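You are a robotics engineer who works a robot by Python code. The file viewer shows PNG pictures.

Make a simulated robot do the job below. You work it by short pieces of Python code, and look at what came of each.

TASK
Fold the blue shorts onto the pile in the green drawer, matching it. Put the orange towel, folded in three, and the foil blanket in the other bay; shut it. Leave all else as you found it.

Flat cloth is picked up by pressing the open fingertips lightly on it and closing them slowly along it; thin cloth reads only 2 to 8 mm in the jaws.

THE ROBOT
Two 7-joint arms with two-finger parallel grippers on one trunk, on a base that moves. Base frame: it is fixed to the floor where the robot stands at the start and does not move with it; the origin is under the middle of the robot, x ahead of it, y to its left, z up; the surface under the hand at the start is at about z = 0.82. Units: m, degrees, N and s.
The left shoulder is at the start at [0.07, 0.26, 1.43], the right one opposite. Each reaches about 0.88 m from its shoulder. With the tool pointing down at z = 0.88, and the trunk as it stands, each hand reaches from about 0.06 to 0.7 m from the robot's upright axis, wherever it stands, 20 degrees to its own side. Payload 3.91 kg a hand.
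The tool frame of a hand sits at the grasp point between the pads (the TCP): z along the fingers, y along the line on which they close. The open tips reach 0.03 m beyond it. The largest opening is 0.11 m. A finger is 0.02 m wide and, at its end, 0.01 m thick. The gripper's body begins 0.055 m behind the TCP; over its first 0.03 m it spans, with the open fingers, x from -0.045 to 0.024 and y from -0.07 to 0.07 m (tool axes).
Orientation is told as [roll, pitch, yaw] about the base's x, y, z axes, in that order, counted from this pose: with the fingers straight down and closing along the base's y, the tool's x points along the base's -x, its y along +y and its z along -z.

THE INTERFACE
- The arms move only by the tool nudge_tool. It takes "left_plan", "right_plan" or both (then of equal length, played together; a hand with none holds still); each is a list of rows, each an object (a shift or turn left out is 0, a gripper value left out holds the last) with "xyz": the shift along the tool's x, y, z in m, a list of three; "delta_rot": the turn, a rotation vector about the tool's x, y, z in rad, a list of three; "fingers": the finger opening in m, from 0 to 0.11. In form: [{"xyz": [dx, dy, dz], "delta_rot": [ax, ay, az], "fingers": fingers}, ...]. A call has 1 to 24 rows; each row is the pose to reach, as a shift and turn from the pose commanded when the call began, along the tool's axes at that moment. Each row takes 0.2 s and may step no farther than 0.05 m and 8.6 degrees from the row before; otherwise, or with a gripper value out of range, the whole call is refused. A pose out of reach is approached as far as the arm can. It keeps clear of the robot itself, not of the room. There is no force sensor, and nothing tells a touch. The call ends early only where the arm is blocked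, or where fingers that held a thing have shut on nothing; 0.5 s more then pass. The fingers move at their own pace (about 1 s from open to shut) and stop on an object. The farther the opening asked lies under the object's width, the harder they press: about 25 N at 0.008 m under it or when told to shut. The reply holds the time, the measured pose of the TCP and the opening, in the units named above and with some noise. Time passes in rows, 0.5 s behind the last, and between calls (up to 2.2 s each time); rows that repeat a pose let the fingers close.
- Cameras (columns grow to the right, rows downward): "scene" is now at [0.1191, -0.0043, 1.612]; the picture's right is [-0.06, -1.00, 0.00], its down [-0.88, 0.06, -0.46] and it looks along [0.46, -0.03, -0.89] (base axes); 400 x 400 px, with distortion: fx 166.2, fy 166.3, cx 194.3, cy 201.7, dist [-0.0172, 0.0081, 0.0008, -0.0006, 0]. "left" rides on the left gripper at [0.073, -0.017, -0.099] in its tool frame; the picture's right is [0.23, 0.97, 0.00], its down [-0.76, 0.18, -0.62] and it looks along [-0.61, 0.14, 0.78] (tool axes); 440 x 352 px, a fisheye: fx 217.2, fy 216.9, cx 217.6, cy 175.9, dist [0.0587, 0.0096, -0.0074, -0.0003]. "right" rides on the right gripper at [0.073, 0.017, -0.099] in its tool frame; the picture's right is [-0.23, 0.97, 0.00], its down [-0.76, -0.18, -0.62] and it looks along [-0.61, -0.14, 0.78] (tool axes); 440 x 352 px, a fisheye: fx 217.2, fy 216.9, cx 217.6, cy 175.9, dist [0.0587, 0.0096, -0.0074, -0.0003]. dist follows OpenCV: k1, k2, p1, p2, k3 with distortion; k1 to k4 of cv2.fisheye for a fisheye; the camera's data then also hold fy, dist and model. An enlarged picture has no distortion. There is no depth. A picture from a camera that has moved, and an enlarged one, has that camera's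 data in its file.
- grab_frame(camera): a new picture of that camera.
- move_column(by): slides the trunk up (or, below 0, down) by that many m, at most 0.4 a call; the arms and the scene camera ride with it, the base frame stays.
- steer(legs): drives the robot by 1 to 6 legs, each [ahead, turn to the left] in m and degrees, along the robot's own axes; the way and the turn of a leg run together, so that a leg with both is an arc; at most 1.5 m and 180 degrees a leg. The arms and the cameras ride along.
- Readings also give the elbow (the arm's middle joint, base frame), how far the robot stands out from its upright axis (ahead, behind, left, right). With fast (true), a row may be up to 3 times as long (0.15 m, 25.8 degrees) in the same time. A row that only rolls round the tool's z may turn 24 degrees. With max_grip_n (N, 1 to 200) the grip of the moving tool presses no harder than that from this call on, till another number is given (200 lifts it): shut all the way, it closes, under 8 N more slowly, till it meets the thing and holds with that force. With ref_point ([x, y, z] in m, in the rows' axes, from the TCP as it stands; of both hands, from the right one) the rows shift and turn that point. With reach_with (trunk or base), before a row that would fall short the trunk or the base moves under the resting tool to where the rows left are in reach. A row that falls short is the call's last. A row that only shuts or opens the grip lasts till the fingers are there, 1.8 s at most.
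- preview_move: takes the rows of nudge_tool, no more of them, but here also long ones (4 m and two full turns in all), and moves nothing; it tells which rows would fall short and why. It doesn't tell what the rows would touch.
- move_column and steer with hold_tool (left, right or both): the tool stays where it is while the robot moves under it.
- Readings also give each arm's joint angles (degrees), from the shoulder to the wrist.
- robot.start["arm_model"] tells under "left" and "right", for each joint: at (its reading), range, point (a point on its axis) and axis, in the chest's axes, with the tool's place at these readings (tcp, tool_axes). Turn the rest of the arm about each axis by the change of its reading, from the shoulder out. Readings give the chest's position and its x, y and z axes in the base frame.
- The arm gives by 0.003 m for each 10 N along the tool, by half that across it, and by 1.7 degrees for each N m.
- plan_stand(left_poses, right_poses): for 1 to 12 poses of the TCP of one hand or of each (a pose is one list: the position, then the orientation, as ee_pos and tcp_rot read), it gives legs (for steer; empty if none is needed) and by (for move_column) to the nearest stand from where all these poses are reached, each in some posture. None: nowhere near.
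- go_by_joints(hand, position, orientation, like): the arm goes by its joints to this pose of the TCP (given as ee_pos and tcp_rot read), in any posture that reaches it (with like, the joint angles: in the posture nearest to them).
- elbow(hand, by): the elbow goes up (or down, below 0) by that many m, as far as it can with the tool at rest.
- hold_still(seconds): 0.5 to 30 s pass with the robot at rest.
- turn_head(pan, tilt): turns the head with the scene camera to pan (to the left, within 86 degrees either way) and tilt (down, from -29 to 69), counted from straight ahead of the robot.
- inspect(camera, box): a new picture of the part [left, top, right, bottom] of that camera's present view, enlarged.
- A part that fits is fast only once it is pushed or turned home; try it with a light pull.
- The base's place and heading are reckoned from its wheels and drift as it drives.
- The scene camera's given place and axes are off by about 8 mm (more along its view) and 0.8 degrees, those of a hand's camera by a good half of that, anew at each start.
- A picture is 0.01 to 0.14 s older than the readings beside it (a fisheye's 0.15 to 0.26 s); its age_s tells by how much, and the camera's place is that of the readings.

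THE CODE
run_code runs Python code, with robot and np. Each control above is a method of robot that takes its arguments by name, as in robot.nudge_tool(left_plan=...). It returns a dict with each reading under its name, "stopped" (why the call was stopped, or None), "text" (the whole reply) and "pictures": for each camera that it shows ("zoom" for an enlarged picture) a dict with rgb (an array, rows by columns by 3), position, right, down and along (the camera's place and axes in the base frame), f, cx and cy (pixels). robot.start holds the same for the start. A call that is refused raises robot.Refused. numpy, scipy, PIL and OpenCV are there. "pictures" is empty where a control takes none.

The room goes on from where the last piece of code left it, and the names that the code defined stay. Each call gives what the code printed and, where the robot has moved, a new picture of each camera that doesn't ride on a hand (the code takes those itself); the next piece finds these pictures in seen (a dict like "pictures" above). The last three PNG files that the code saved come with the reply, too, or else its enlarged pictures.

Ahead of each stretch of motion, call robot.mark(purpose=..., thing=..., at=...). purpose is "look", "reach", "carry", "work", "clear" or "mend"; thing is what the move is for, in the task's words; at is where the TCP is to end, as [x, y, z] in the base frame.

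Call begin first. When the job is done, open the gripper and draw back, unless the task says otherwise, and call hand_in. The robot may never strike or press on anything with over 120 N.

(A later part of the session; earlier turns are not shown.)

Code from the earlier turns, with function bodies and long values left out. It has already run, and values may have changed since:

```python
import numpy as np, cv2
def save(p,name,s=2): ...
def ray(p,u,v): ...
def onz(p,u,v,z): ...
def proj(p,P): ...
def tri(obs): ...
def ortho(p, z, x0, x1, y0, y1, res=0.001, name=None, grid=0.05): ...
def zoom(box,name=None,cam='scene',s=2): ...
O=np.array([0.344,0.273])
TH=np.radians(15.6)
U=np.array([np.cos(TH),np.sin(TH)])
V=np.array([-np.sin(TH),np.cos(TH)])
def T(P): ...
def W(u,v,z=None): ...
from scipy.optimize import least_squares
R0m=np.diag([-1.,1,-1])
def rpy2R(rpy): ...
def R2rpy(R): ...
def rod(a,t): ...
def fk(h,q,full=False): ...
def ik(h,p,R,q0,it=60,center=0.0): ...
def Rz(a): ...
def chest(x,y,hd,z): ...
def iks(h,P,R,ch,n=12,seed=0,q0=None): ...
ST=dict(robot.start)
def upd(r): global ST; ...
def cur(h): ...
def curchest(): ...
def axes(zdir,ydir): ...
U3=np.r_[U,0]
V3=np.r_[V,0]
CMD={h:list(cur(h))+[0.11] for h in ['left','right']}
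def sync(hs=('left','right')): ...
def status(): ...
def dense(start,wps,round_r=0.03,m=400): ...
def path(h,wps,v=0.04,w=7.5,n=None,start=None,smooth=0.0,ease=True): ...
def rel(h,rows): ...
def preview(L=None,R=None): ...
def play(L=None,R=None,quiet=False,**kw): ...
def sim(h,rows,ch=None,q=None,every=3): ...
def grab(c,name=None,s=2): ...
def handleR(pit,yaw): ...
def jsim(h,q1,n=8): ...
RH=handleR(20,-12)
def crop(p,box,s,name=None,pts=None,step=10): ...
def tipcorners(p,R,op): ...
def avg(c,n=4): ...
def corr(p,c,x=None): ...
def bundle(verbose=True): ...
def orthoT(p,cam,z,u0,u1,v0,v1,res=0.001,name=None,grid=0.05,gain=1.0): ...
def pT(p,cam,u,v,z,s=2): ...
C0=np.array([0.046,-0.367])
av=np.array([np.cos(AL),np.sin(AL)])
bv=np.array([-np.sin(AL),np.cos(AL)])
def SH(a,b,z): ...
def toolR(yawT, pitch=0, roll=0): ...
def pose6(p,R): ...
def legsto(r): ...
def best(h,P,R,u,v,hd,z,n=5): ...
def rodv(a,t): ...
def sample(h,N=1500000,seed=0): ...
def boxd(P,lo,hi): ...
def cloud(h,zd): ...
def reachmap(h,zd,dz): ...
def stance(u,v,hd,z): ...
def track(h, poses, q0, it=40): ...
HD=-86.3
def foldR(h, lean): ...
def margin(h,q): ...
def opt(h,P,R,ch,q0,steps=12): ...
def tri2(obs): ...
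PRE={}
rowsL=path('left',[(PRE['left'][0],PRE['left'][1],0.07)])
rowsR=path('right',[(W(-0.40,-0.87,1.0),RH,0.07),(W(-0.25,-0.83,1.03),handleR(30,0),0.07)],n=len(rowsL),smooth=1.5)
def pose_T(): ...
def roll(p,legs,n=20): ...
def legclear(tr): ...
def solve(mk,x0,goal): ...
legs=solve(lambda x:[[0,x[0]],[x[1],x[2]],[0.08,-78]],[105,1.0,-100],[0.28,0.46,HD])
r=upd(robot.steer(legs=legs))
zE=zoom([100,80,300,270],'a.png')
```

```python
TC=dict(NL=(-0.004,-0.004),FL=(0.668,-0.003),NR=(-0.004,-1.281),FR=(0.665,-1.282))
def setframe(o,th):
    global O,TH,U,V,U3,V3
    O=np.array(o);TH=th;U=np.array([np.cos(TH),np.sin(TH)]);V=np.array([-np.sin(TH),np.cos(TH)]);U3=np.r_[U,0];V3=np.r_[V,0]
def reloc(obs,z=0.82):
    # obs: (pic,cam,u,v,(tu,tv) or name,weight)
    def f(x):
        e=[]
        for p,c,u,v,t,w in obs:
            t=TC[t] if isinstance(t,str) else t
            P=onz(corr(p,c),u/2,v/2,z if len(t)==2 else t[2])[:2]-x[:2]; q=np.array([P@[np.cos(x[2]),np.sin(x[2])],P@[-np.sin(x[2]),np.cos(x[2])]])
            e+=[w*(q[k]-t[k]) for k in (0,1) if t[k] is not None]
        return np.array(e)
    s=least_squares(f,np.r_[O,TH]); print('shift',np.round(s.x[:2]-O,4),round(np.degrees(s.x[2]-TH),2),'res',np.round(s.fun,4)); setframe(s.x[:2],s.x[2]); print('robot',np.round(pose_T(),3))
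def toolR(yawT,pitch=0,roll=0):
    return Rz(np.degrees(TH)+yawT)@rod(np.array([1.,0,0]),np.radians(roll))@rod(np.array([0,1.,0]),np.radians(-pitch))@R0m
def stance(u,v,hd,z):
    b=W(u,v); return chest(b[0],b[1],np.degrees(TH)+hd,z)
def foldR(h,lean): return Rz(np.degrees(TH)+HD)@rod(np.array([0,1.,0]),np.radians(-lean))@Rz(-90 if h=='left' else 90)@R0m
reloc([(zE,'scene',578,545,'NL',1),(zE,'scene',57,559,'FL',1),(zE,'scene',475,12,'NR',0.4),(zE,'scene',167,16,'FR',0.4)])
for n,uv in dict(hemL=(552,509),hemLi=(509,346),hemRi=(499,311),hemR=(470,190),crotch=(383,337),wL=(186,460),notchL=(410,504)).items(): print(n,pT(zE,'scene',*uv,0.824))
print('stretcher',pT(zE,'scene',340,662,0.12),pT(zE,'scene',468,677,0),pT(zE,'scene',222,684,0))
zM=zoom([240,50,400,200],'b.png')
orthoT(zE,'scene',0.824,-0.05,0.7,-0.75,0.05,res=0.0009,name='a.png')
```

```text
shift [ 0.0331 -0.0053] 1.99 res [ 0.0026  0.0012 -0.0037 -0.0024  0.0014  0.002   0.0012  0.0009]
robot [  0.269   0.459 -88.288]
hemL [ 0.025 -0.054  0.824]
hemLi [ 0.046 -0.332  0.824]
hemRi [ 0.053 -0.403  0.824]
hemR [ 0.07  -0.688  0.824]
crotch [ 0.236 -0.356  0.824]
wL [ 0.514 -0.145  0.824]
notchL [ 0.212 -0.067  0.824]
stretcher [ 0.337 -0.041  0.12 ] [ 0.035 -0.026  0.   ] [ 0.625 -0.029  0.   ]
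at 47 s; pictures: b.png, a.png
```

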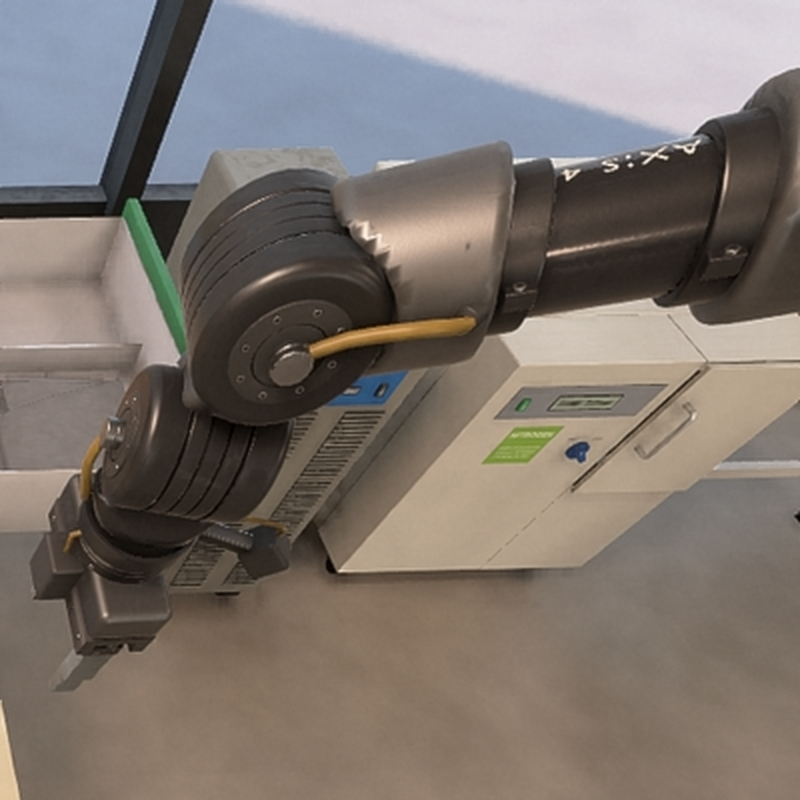

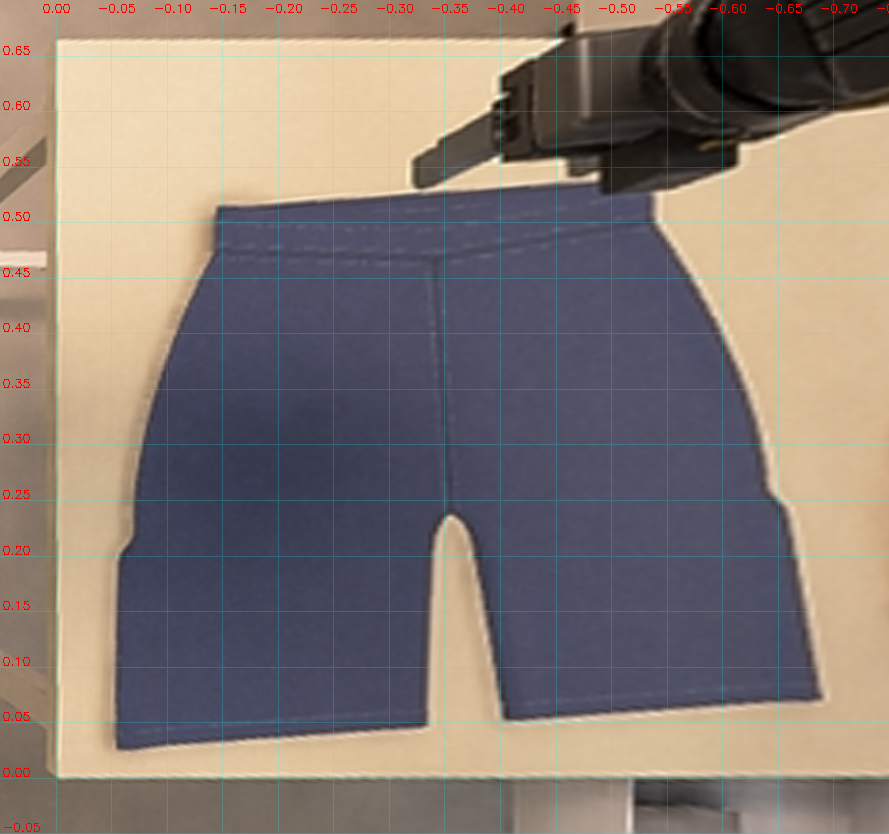

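```python
print('machines',[pT(zM,'scene',*uv,0).tolist() for uv in [(225,597),(332,573),(582,567)]])
r=upd(robot.move_column(by=-0.15)); sync(); status()
L6=avg('left'); R6=avg('right'); save(L6,'b.png'); save(R6,'c.png')
zE2=zoom([100,100,300,260],'a.png')
```

```text
machines [[-0.898, -0.976, 0.0], [-1.191, -1.044, 0.0], [-1.834, -1.043, 0.0]]
left T [ 0.461 -0.155  0.95 ] W [0.863 0.259 0.95 ] rpy [10.1, 0.0, -160.8] open 0.0711 err [0. 0. 0.] 0.0 q [100.7, 14.2, -127.7, 82.4, -52.8, 5.1, 69.8] elbT [0.612 0.03  1.329]
right T [ 0.037 -0.05   0.95 ] W [0.428 0.231 0.95 ] rpy [-10.0, -0.1, 19.5] open 0.0702 err [0. 0. 0.] 0.0 q [97.9, 34.5, -117.4, 112.9, -63.8, -12.4, 75.7] elbT [-0.171  0.05   1.309]
base [0.4943, 0.7868, -70.7] [0.269 0.459] chest z 1.2785 out [0.67, 0.28, 0.41, 0.53] t 49.9 stopped None
at 50 s; pictures: scene, b.png, c.png, a.png
```

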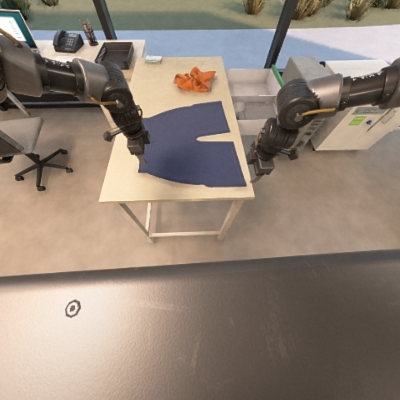

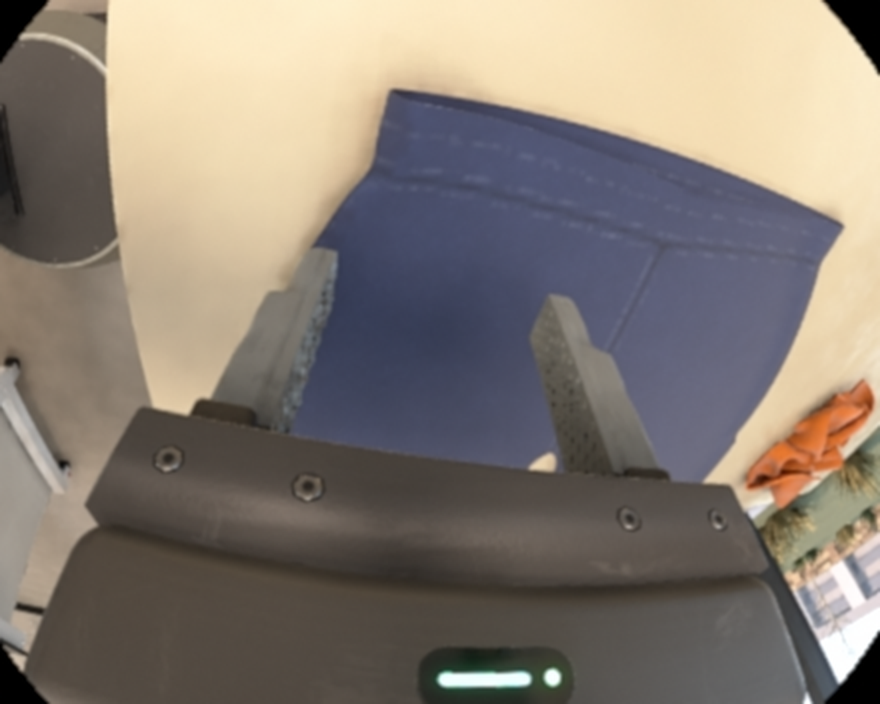

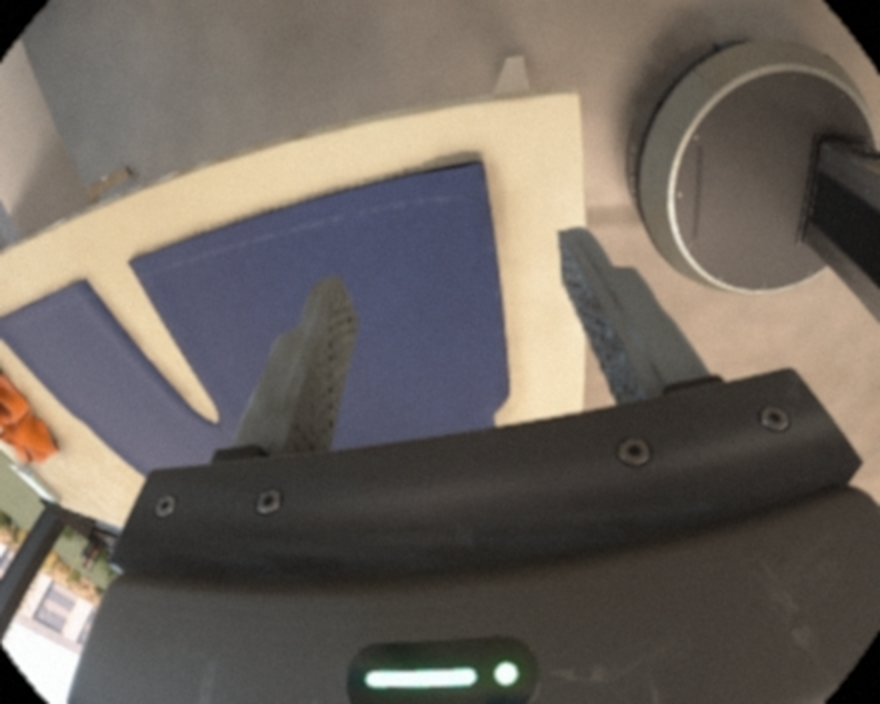

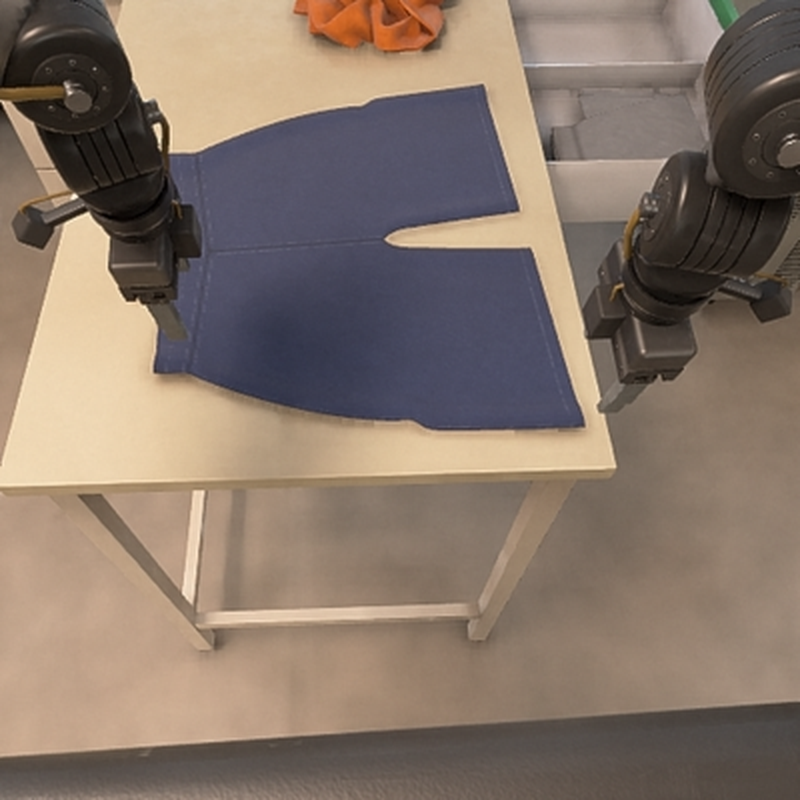

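```python
print('wL',tri2([('scene',zE,186,460),('scene',zE2,154,372),('left',L6,390,90)]))
print('wL band',tri2([('scene',zE,218,463),('scene',zE2,189,374),('left',L6,372,170)]))
print('hemL',tri2([('scene',zE,552,509),('scene',zE2,585,427),('right',R6,483,161)]))
print('hemLi',tri2([('scene',zE,509,346),('scene',zE2,529,248),('right',R6,130,261)]))
print('crotch',tri2([('scene',zE,383,337),('scene',zE2,384,239),('right',R6,217,424)]))
print('NL',tri2([('scene',zE,578,545),('scene',zE2,616,468),('right',R6,579,93)]))
print('wR',pT(L6,'left',844,227,0.83))
a=orthoT(L6,'left',0.824,0.3,0.6,-0.6,0.02,res=0.0007,name='a.png')
a=orthoT(R6,'right',0.824,-0.03,0.3,-0.5,0.03,res=0.0006,name='b.png')
for uv in [(818,140),(803,240)]: 
    for z in (0.25,0.3): print('column foot',z,np.round(curchest()[1].T@(onz(corr(R6,'right'),uv[0]/2,uv[1]/2,z)-curchest()[0]),3))
```

```text
wL (array([ 0.511, -0.139,  0.832]), array([0.0011, 0.001 , 0.0009]))
wL band (array([ 0.471, -0.139,  0.826]), array([0.0011, 0.0011, 0.0002]))
hemL (array([ 0.026, -0.052,  0.827]), array([0.0002, 0.001 , 0.0009]))
hemLi (array([ 0.047, -0.334,  0.82 ]), array([0.0014, 0.0009, 0.0022]))
crotch (array([ 0.237, -0.356,  0.822]), array([0.0016, 0.0002, 0.0018]))
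NL (array([-0.001, -0.003,  0.82 ]), array([0.0005, 0.0006, 0.0009]))
wR [ 0.54  -0.522  0.83 ]
column foot 0.25 [-0.059 -0.105 -1.028]
column foot 0.3 [-0.025 -0.118 -0.978]
column foot 0.25 [-0.063  0.104 -1.028]
column foot 0.3 [-0.029  0.078 -0.978]
at 50 s; pictures: a.png, b.png
```

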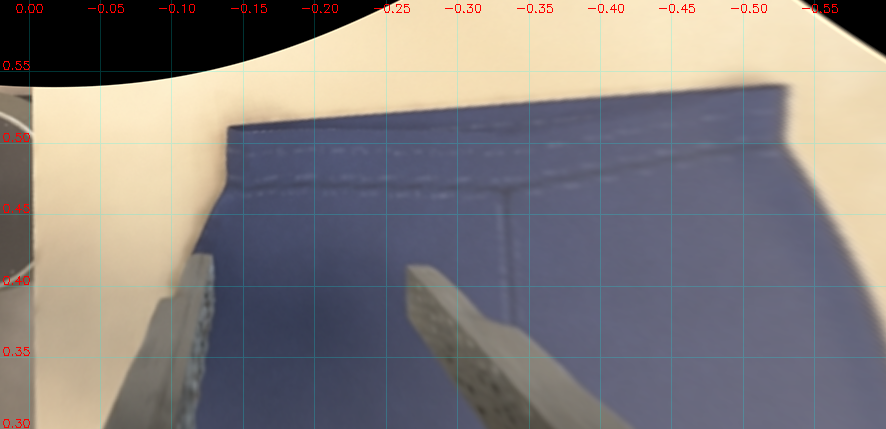

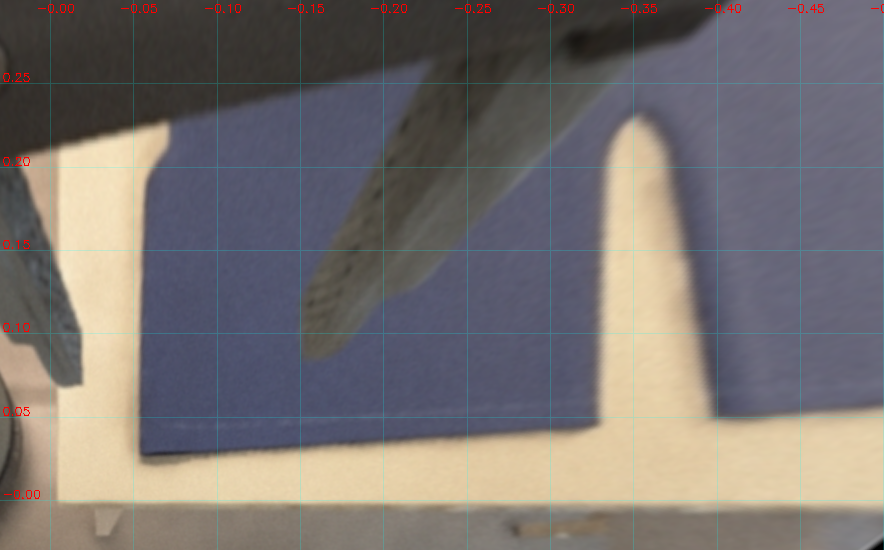

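```python
GL=W(0.487,-0.154,0.852); GR=W(0.052,-0.068,0.852)
robot.mark(purpose='reach',thing='blue shorts',at=[float(a) for a in GR])
def down(h,G,R,f,n=7,m=2):
    r1=path(h,[(G+[0,0,0.03],R,f),(G+[0,0,0.012],R,f)],n=n,smooth=0.5)
    return r1+path(h,[(G,R,f)],n=m,start=r1[-1],ease=False)
rl=down('left',GL,foldR('left',0),0.07); rr=down('right',GR,foldR('right',0),0.07)
preview(L=rl,R=rr)
play(L=rl,R=rr)
L7=avg('left',2); R7=avg('right',2); save(L7,'b.png'); save(R7,'c.png')
```

```text
every row is in reach
left T [ 0.487 -0.155  0.853] W [0.888 0.268 0.853] rpy [0.4, 0.1, -158.6] open 0.0708 err [ 0.4 -0.5  0.8] 0.4 q [86.2, 11.4, -125.3, 60.5, -55.9, 13.2, 56.5] elbT [0.593 0.025 1.237]
right T [ 0.052 -0.068  0.852] W [0.447 0.218 0.852] rpy [-0.3, 0.1, 21.2] open 0.0702 err [ 0.1 -0.5  0.4] 0.3 q [86.1, 26.4, -119.3, 90.9, -59.1, -4.2, 62.3] elbT [-0.122  0.029  1.241]
base [0.4943, 0.7868, -70.7] [0.269 0.459] chest z 1.2792 out [0.68, 0.28, 0.39, 0.49] t 52.2 stopped None
at 52 s; pictures: scene, b.png, c.png
```

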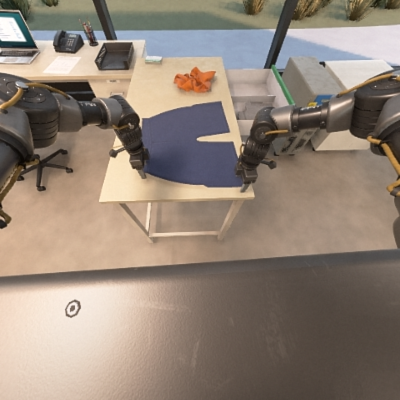

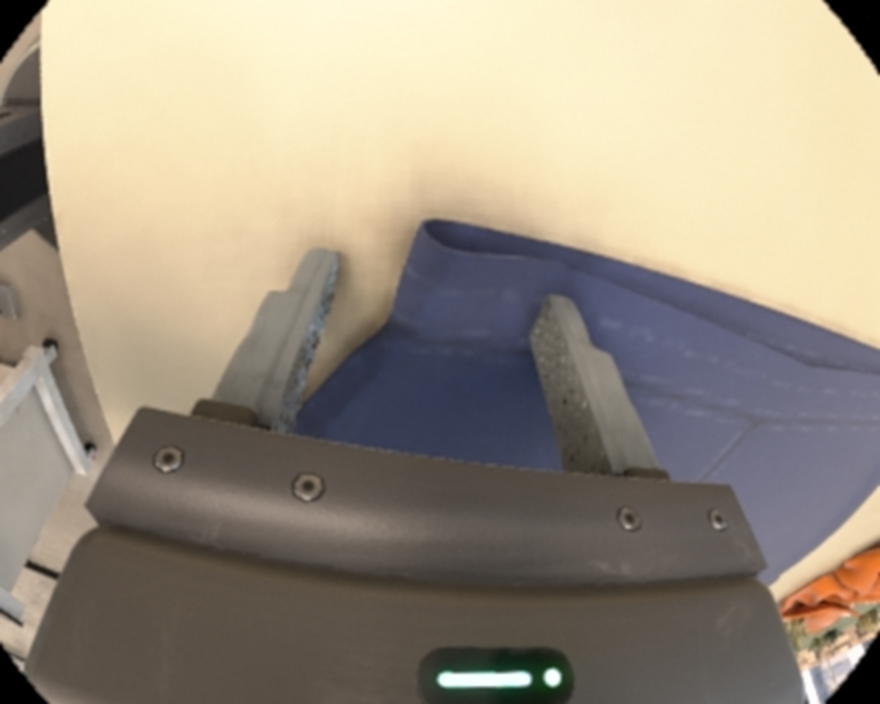

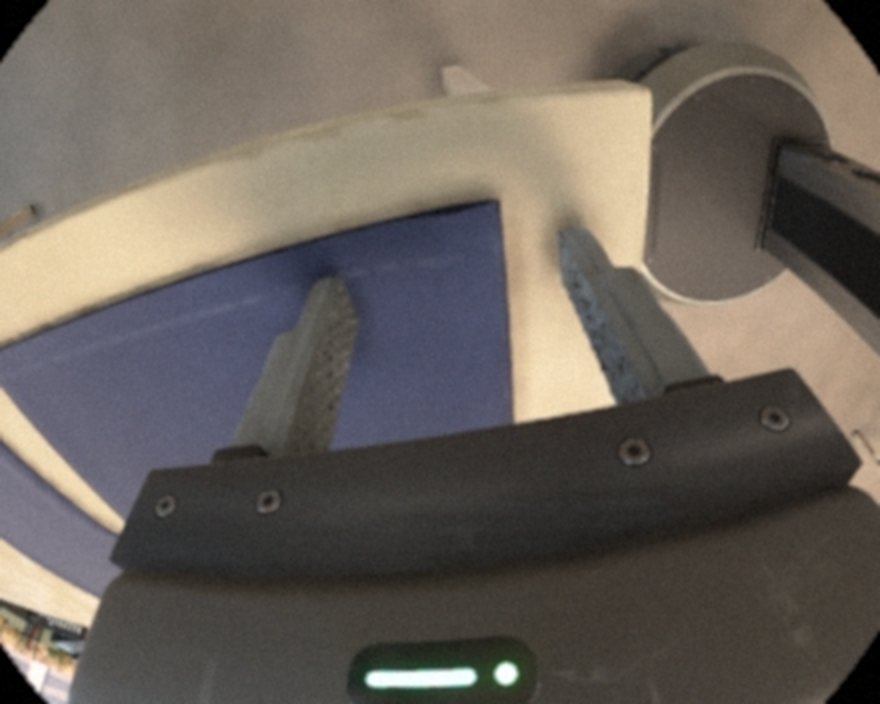

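```python
GL=GL-[0,0,0.0015]; GR=GR-[0,0,0.002]
fs=[0.07,0.06,0.05,0.04,0.03,0.02,0.012,0.0,0.0]
play(L=[[GL,foldR('left',0),f] for f in fs],R=[[GR,foldR('right',0),f] for f in fs])
L7=avg('left',2); R7=avg('right',2); save(L7,'b.png'); save(R7,'c.png')
zE3=zoom([100,100,300,230],'a.png')
```

```text
left T [ 0.487 -0.155  0.853] W [0.888 0.267 0.853] rpy [0.2, -0.3, -158.6] open 0.0053 err [ 0.2 -1.5  2.6] 0.4 q [86.1, 11.3, -125.2, 59.7, -55.9, 13.8, 56.0] elbT [0.592 0.026 1.236]
right T [ 0.052 -0.068  0.853] W [0.447 0.219 0.853] rpy [-0.3, -0.1, 21.2] open 0.0119 err [0.1 0.3 2.9] 0.3 q [86.1, 26.6, -119.0, 91.0, -59.1, -4.2, 62.3] elbT [-0.123  0.029  1.24 ]
base [0.4943, 0.7868, -70.7] [0.269 0.459] chest z 1.2792 out [0.68, 0.28, 0.39, 0.49] t 56.2 stopped None
at 56 s; pictures: scene, b.png, c.png, a.png
```

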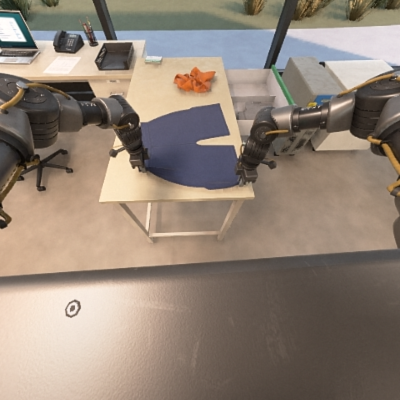

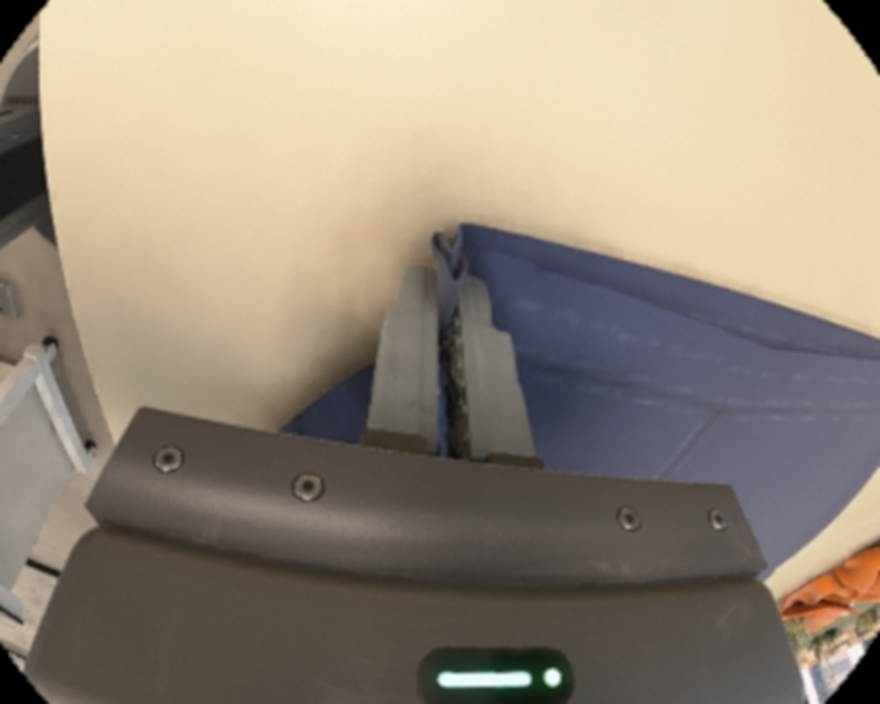

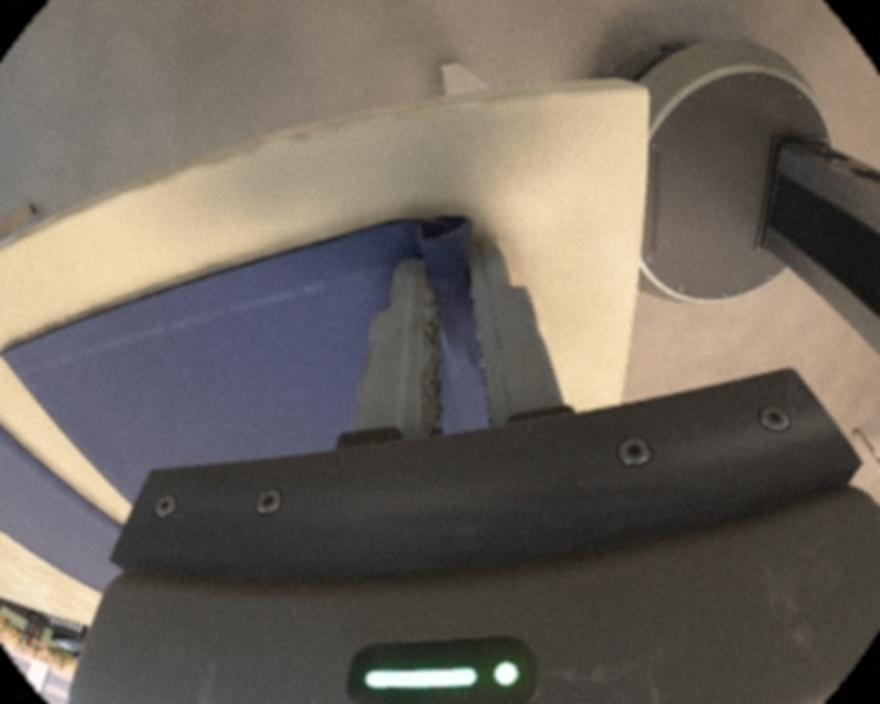

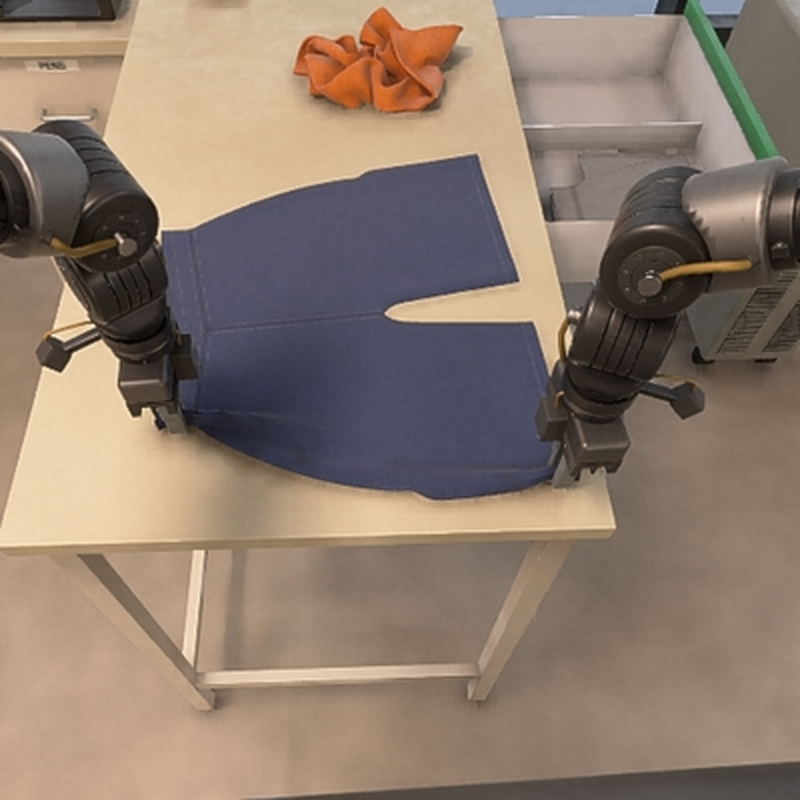

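```python
eL=GL+0.20*V3+[0,0,0.025]; eR=GR+0.20*V3+[0,0,0.025]
robot.mark(purpose='work',thing='blue shorts',at=[float(a) for a in eR])
rl=path('left',[(GL+0.015*V3+[0,0,0.02],None,0),(eL,None,0)],n=11,smooth=0.4)
rr=path('right',[(GR+0.015*V3+[0,0,0.02],None,0),(eR,None,0)],n=11,smooth=0.4)
r=preview(L=rl,R=rr)
if 'every row' in r['text']: play(L=rl,R=rr)
zE4=zoom([90,100,310,260],'a.png')
L8=grab('left','b.png'); R8=grab('right','c.png')
```

```text
every row is in reach
left T [0.488 0.045 0.874] W [0.828 0.458 0.874] rpy [0.0, -0.1, -158.6] open 0.0053 err [ 0.8 -0.3 -1. ] 0.2 q [89.7, 27.0, -122.3, 115.8, -60.1, -13.8, 87.3] elbT [0.69  0.053 1.259]
right T [0.052 0.131 0.874] W [0.387 0.409 0.874] rpy [-0.1, -0.1, 21.2] open 0.0108 err [ 0.6 -0.4 -0.6] 0.2 q [85.2, 30.0, -123.3, 134.5, -65.6, -27.5, 97.7] elbT [-0.145  0.039  1.232]
base [0.4943, 0.7868, -70.7] [0.269 0.459] chest z 1.2777 out [0.49, 0.28, 0.48, 0.5] t 58.9 stopped None
at 59 s; pictures: scene, a.png, b.png, c.png
```

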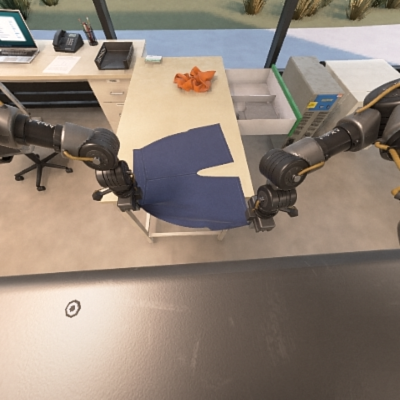

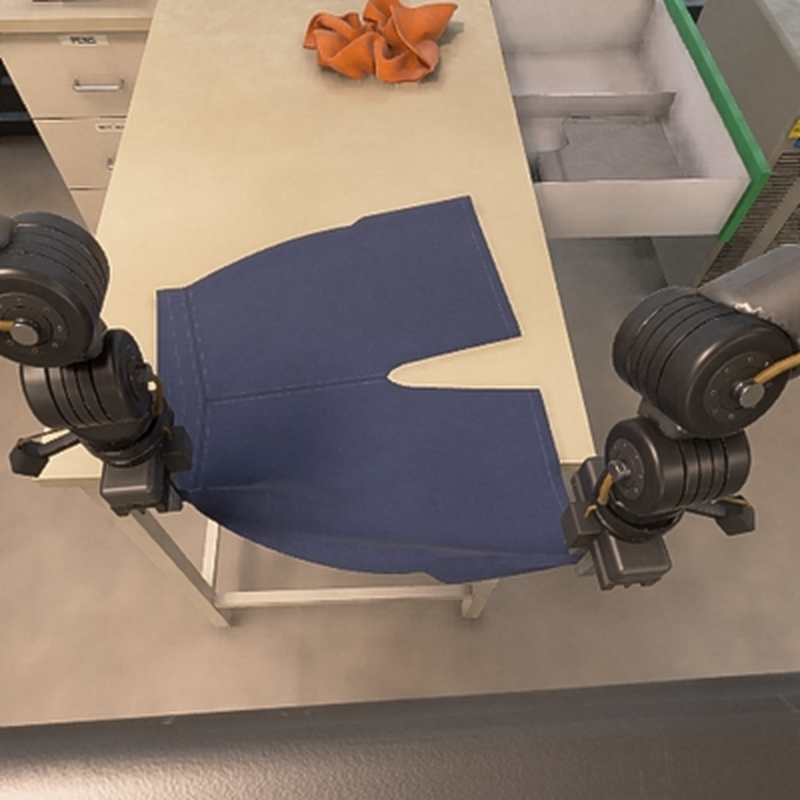

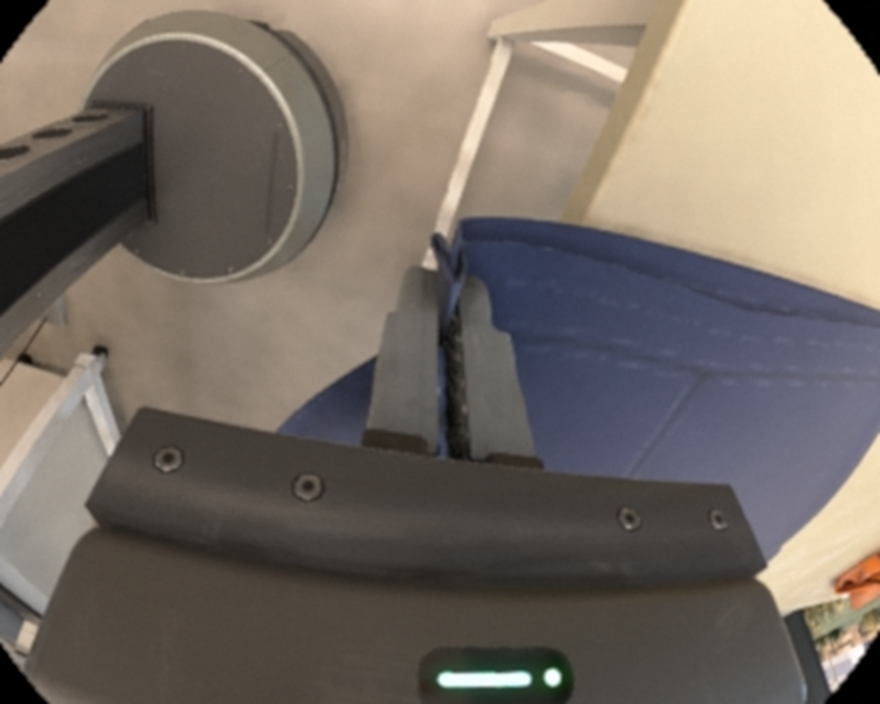

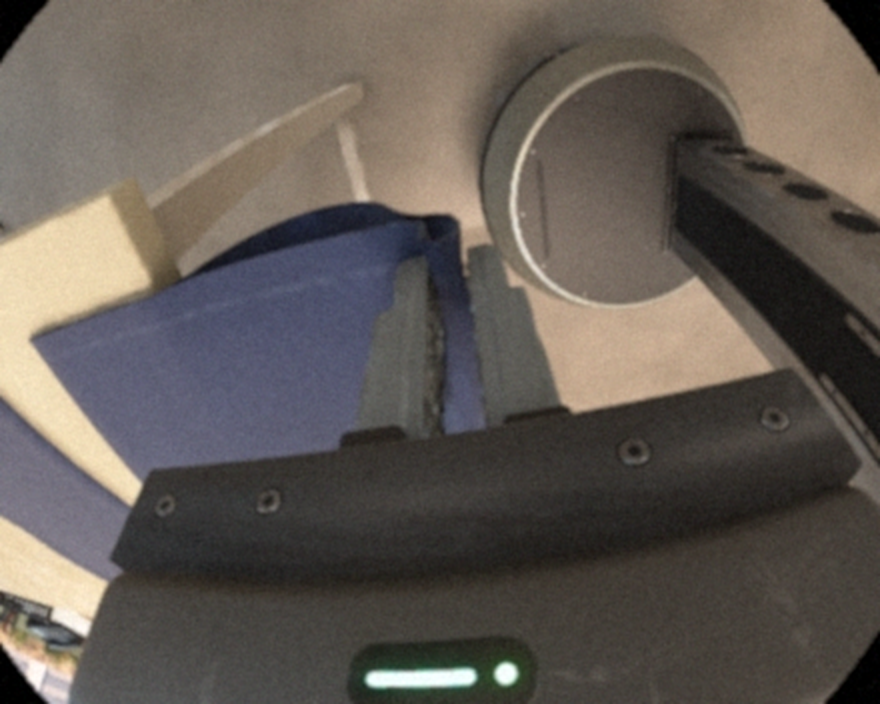

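```python
M={}
for n,uv in dict(hemLi=(539,389),hemRi=(521,335),hemR=(469,196),crotch=(388,376),wR=(157,291),wRband=(188,288),seamTop=(207,400),notchR=(355,223)).items(): M[n]=pT(zE4,'scene',*uv,0.826); print(n,M[n])
orthoT(zE4,'scene',0.824,-0.05,0.7,-0.55,0.2,res=0.0009,name='a.png')
```

```text
hemLi [ 0.053 -0.106  0.826]
hemRi [ 0.063 -0.194  0.826]
hemR [ 0.104 -0.471  0.826]
crotch [ 0.243 -0.132  0.826]
wR [ 0.557 -0.288  0.826]
wRband [ 0.514 -0.293  0.826]
seamTop [ 0.469 -0.102  0.826]
notchR [ 0.28  -0.417  0.826]
at 59 s; pictures: a.png
```

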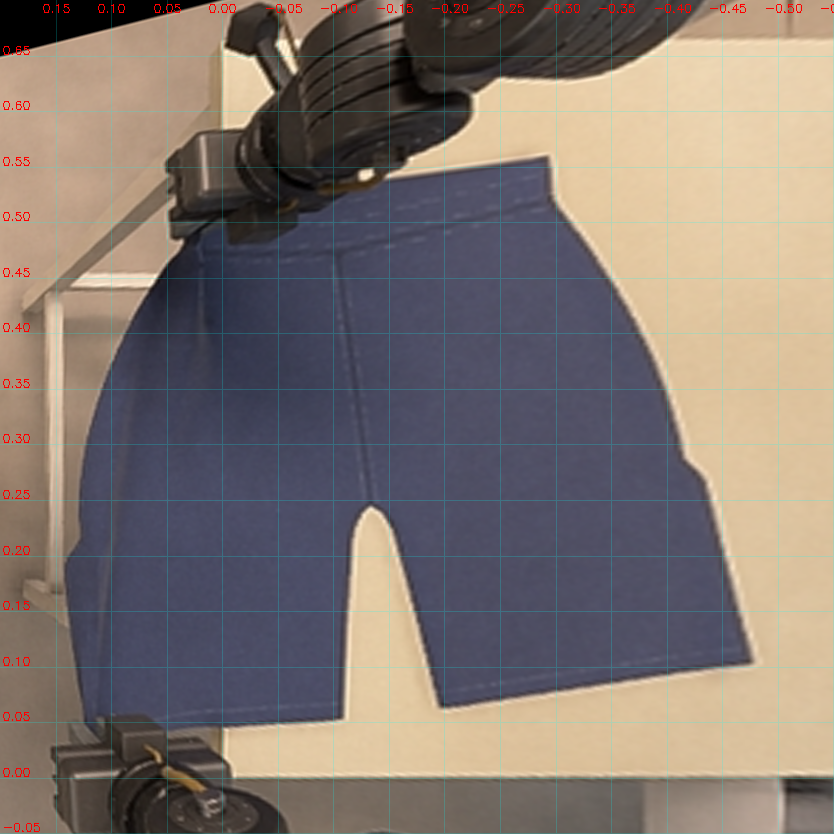

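```python
def setshorts(c,ang):
    global C0,av,bv,HD
    C0=np.array(c); t=np.radians(ang); av=np.array([np.cos(t),np.sin(t)]); bv=np.array([-np.sin(t),np.cos(t)]); HD=ang-90
def AB(P):
    t=T(P); d=t[:2]-C0; return np.round([d@av,d@bv,t[2]],3)
setshorts([0.243,-0.132],7.7)
print(AB(CMD['left'][0]),AB(CMD['right'][0]))
def arc(h,a,b0,zz,ths,leans):
    return [[SH(a,b0*np.cos(np.radians(t)),0.875+zz*np.sin(np.radians(t))),foldR(h,l),0] for t,l in zip(ths,leans)]
ths=np.linspace(0,98,9)[1:]; leans=[2,5,10,16,21,24,25,24]
rl=path('left',arc('left',0.265,0.141,0.095,ths,[0.6*l for l in leans]),n=13)
rr=path('right',arc('right',-0.156,0.282,0.195,ths,leans),n=13)
r=preview(L=rl,R=rr)
print([round(np.linalg.norm(a[0]-b[0]),3) for a,b in zip(rl,rr)])
if 'every row' in r['text']:
    robot.mark(purpose='work',thing='blue shorts',at=[float(a) for a in SH(-0.158,-0.267,0.875)])
    play(L=rl,R=rr)
    zE5=zoom([90,100,310,260],'a.png')
    L8=grab('left','b.png'); R8=grab('right','c.png')
```

```text
[0.266 0.144 0.876] [-0.154  0.287  0.875]
every row is in reach
[np.float64(0.443), np.float64(0.443), np.float64(0.442), np.float64(0.44), np.float64(0.439), np.float64(0.437), np.float64(0.436), np.float64(0.435), np.float64(0.434), np.float64(0.433), np.float64(0.433), np.float64(0.433), np.float64(0.433)]
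left T [ 0.508 -0.117  0.968] W [0.897 0.31  0.968] rpy [14.5, 0.0, -154.9] open 0.0053 err [-0.  -0.7 -0.9] 0.2 q [99.8, 26.2, -118.6, 97.7, -61.5, -8.5, 76.3] elbT [0.685 0.053 1.324]
right T [ 0.094 -0.192  1.067] W [0.525 0.113 1.067] rpy [-24.2, 0.1, 25.4] open 0.0108 err [ 0.7  0.  -1.1] 0.3 q [105.8, 25.4, -111.3, 92.2, -63.2, -7.4, 60.5] elbT [-0.115  0.035  1.365]
base [0.4943, 0.7868, -70.7] [0.269 0.459] chest z 1.2789 out [0.68, 0.28, 0.48, 0.47] t 62.4 stopped None
at 64 s; pictures: scene, a.png, b.png, c.png
```

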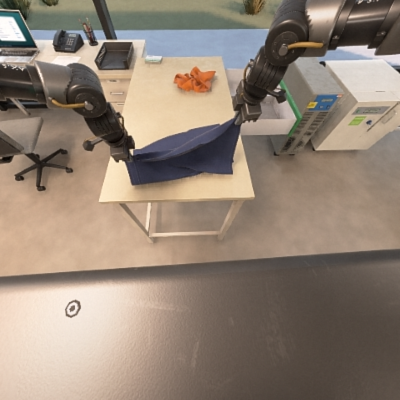

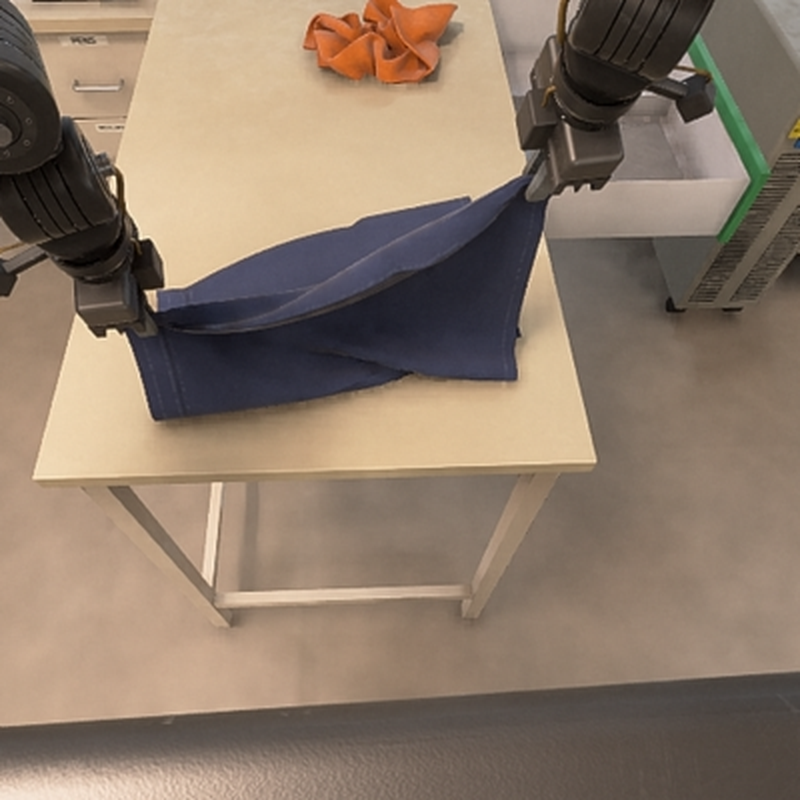

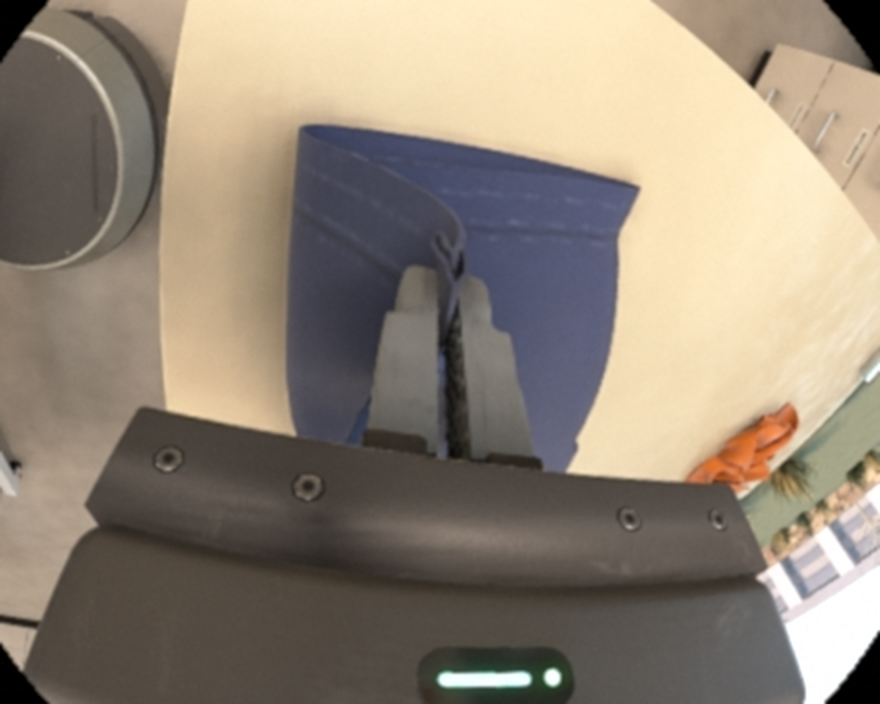

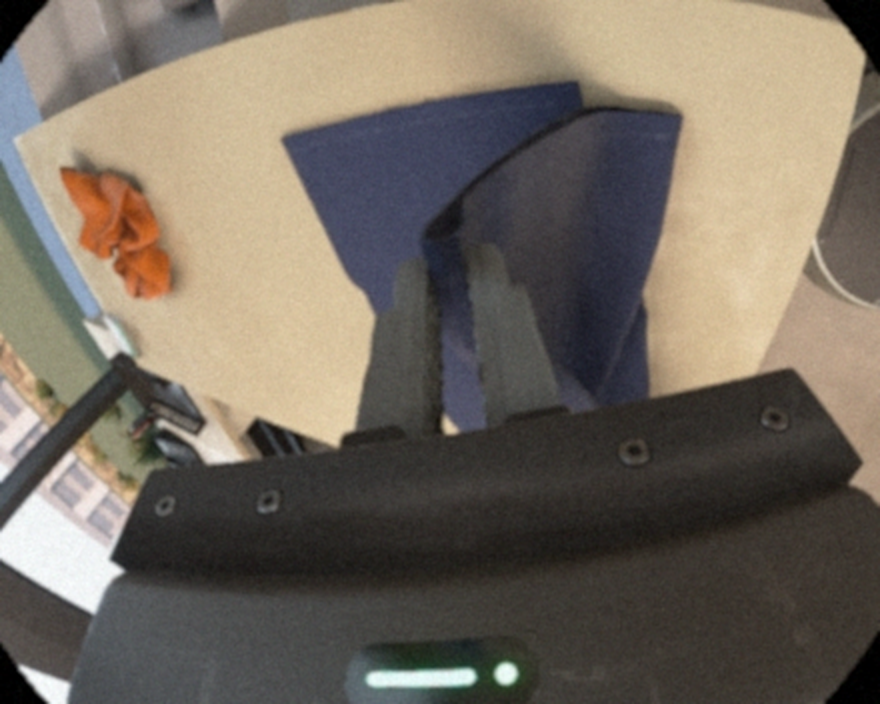

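```python
def qnow(h): return np.array(ST[h+'_joint angles'],float)
for leg in ([0.16,12],[0.16,5],[0.14,12]):
    pe=roll(pose_T(),[leg])[-1]; B=stance(*pe,1.279); print(leg,np.round(pe,3))
    for h,keys in (('left',[(0.265,-0.02,0.969,14),(0.265,-0.07,0.945,10),(0.264,-0.147,0.872,-15),(0.264,-0.2,0.875,-10)]),('right',[(-0.156,-0.039,1.068,24),(-0.156,-0.11,1.02,25),(-0.157,-0.2,0.95,10),(-0.158,-0.267,0.872,0),(-0.158,-0.267,0.872,-10),(-0.158,-0.32,0.875,8)])):
        print(h,[round(opt(h,SH(a,b,z),foldR(h,l),B,qnow(h))[1]) for a,b,z,l in keys])
print([round(opt('right',SH(a,b,z),foldR('right',l),curchest(),qnow('right'))[1]) for a,b,z,l in [(-0.156,-0.11,1.02,25),(-0.156,-0.14,1.0,25)]])
```

```text
[0.16, 12] [  0.29    0.301 -76.288]
left [23, 25, 14, -1]
right [-1, 18, 24, 22, -1, 19]
[0.16, 5] [  0.28    0.3   -83.288]
left [15, 23, 19, 18]
right [8, 24, 25, 2, -1, -1]
[0.14, 12] [  0.287   0.321 -76.288]
left [24, 25, 2, -1]
right [5, 22, 25, 15, -1, -1]
[28, 29]
at 64 s; pictures: none, as the robot has not moved
```

```python
rl=path('left',[(SH(0.265,-0.065,0.95),foldR('left',10),0)],n=4)
rr=path('right',[(SH(-0.156,-0.125,1.012),foldR('right',24),0)],n=4)
r=preview(L=rl,R=rr)
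if 'every row' in r['text']:
    play(L=rl,R=rr,quiet=True)
    r=upd(robot.steer(legs=[[0.163,10]],hold_tool='both')); print(r['text'][-300:]); status(); print(pose_T())
    zE6=zoom([70,100,330,270],'a.png')
    L9=grab('left','b.png'); R9=grab('right','c.png')
```

```text
every row is in reach
7, 0.085, 1.34]
trunk travel left (down, up): [-0.789, 0.151]
robot x, y, heading: [0.558, 0.641, -61.0]
stands out: [0.56, 0.28, 0.41, 0.58]
chest position: [0.561, 0.6397, 1.2786]
chest axes: [[0.4859, -0.874, -0.0003], [0.874, 0.4859, 0.0004], [-0.0002, -0.0004, 1.0]]
head pan, tilt: [-3.7, 62.3]
left T [ 0.512 -0.161  0.949] W [0.914 0.269 0.949] rpy [9.8, 0.2, -155.0] open 0.0053 err [-2.3 -1.  -1.2] 0.4 q [97.0, 16.7, -115.6, 109.3, -65.2, -11.0, 86.7] elbT [ 0.711 -0.064  1.31 ]
right T [ 0.102 -0.276  1.011] W [0.557 0.036 1.011] rpy [-24.0, -0.2, 25.3] open 0.0108 err [-3.7  0.2 -0.9] 0.2 q [104.8, 43.6, -117.0, 120.6, -65.1, -22.6, 77.4] elbT [-0.132 -0.15   1.34 ]
base [0.558, 0.641, -61.0] [0.285 0.301] chest z 1.2786 out [0.56, 0.28, 0.41, 0.58] t 69.1 stopped None
[  0.28522689   0.30118172 -78.5880912 ]
at 69 s; pictures: scene, a.png, b.png, c.png
```

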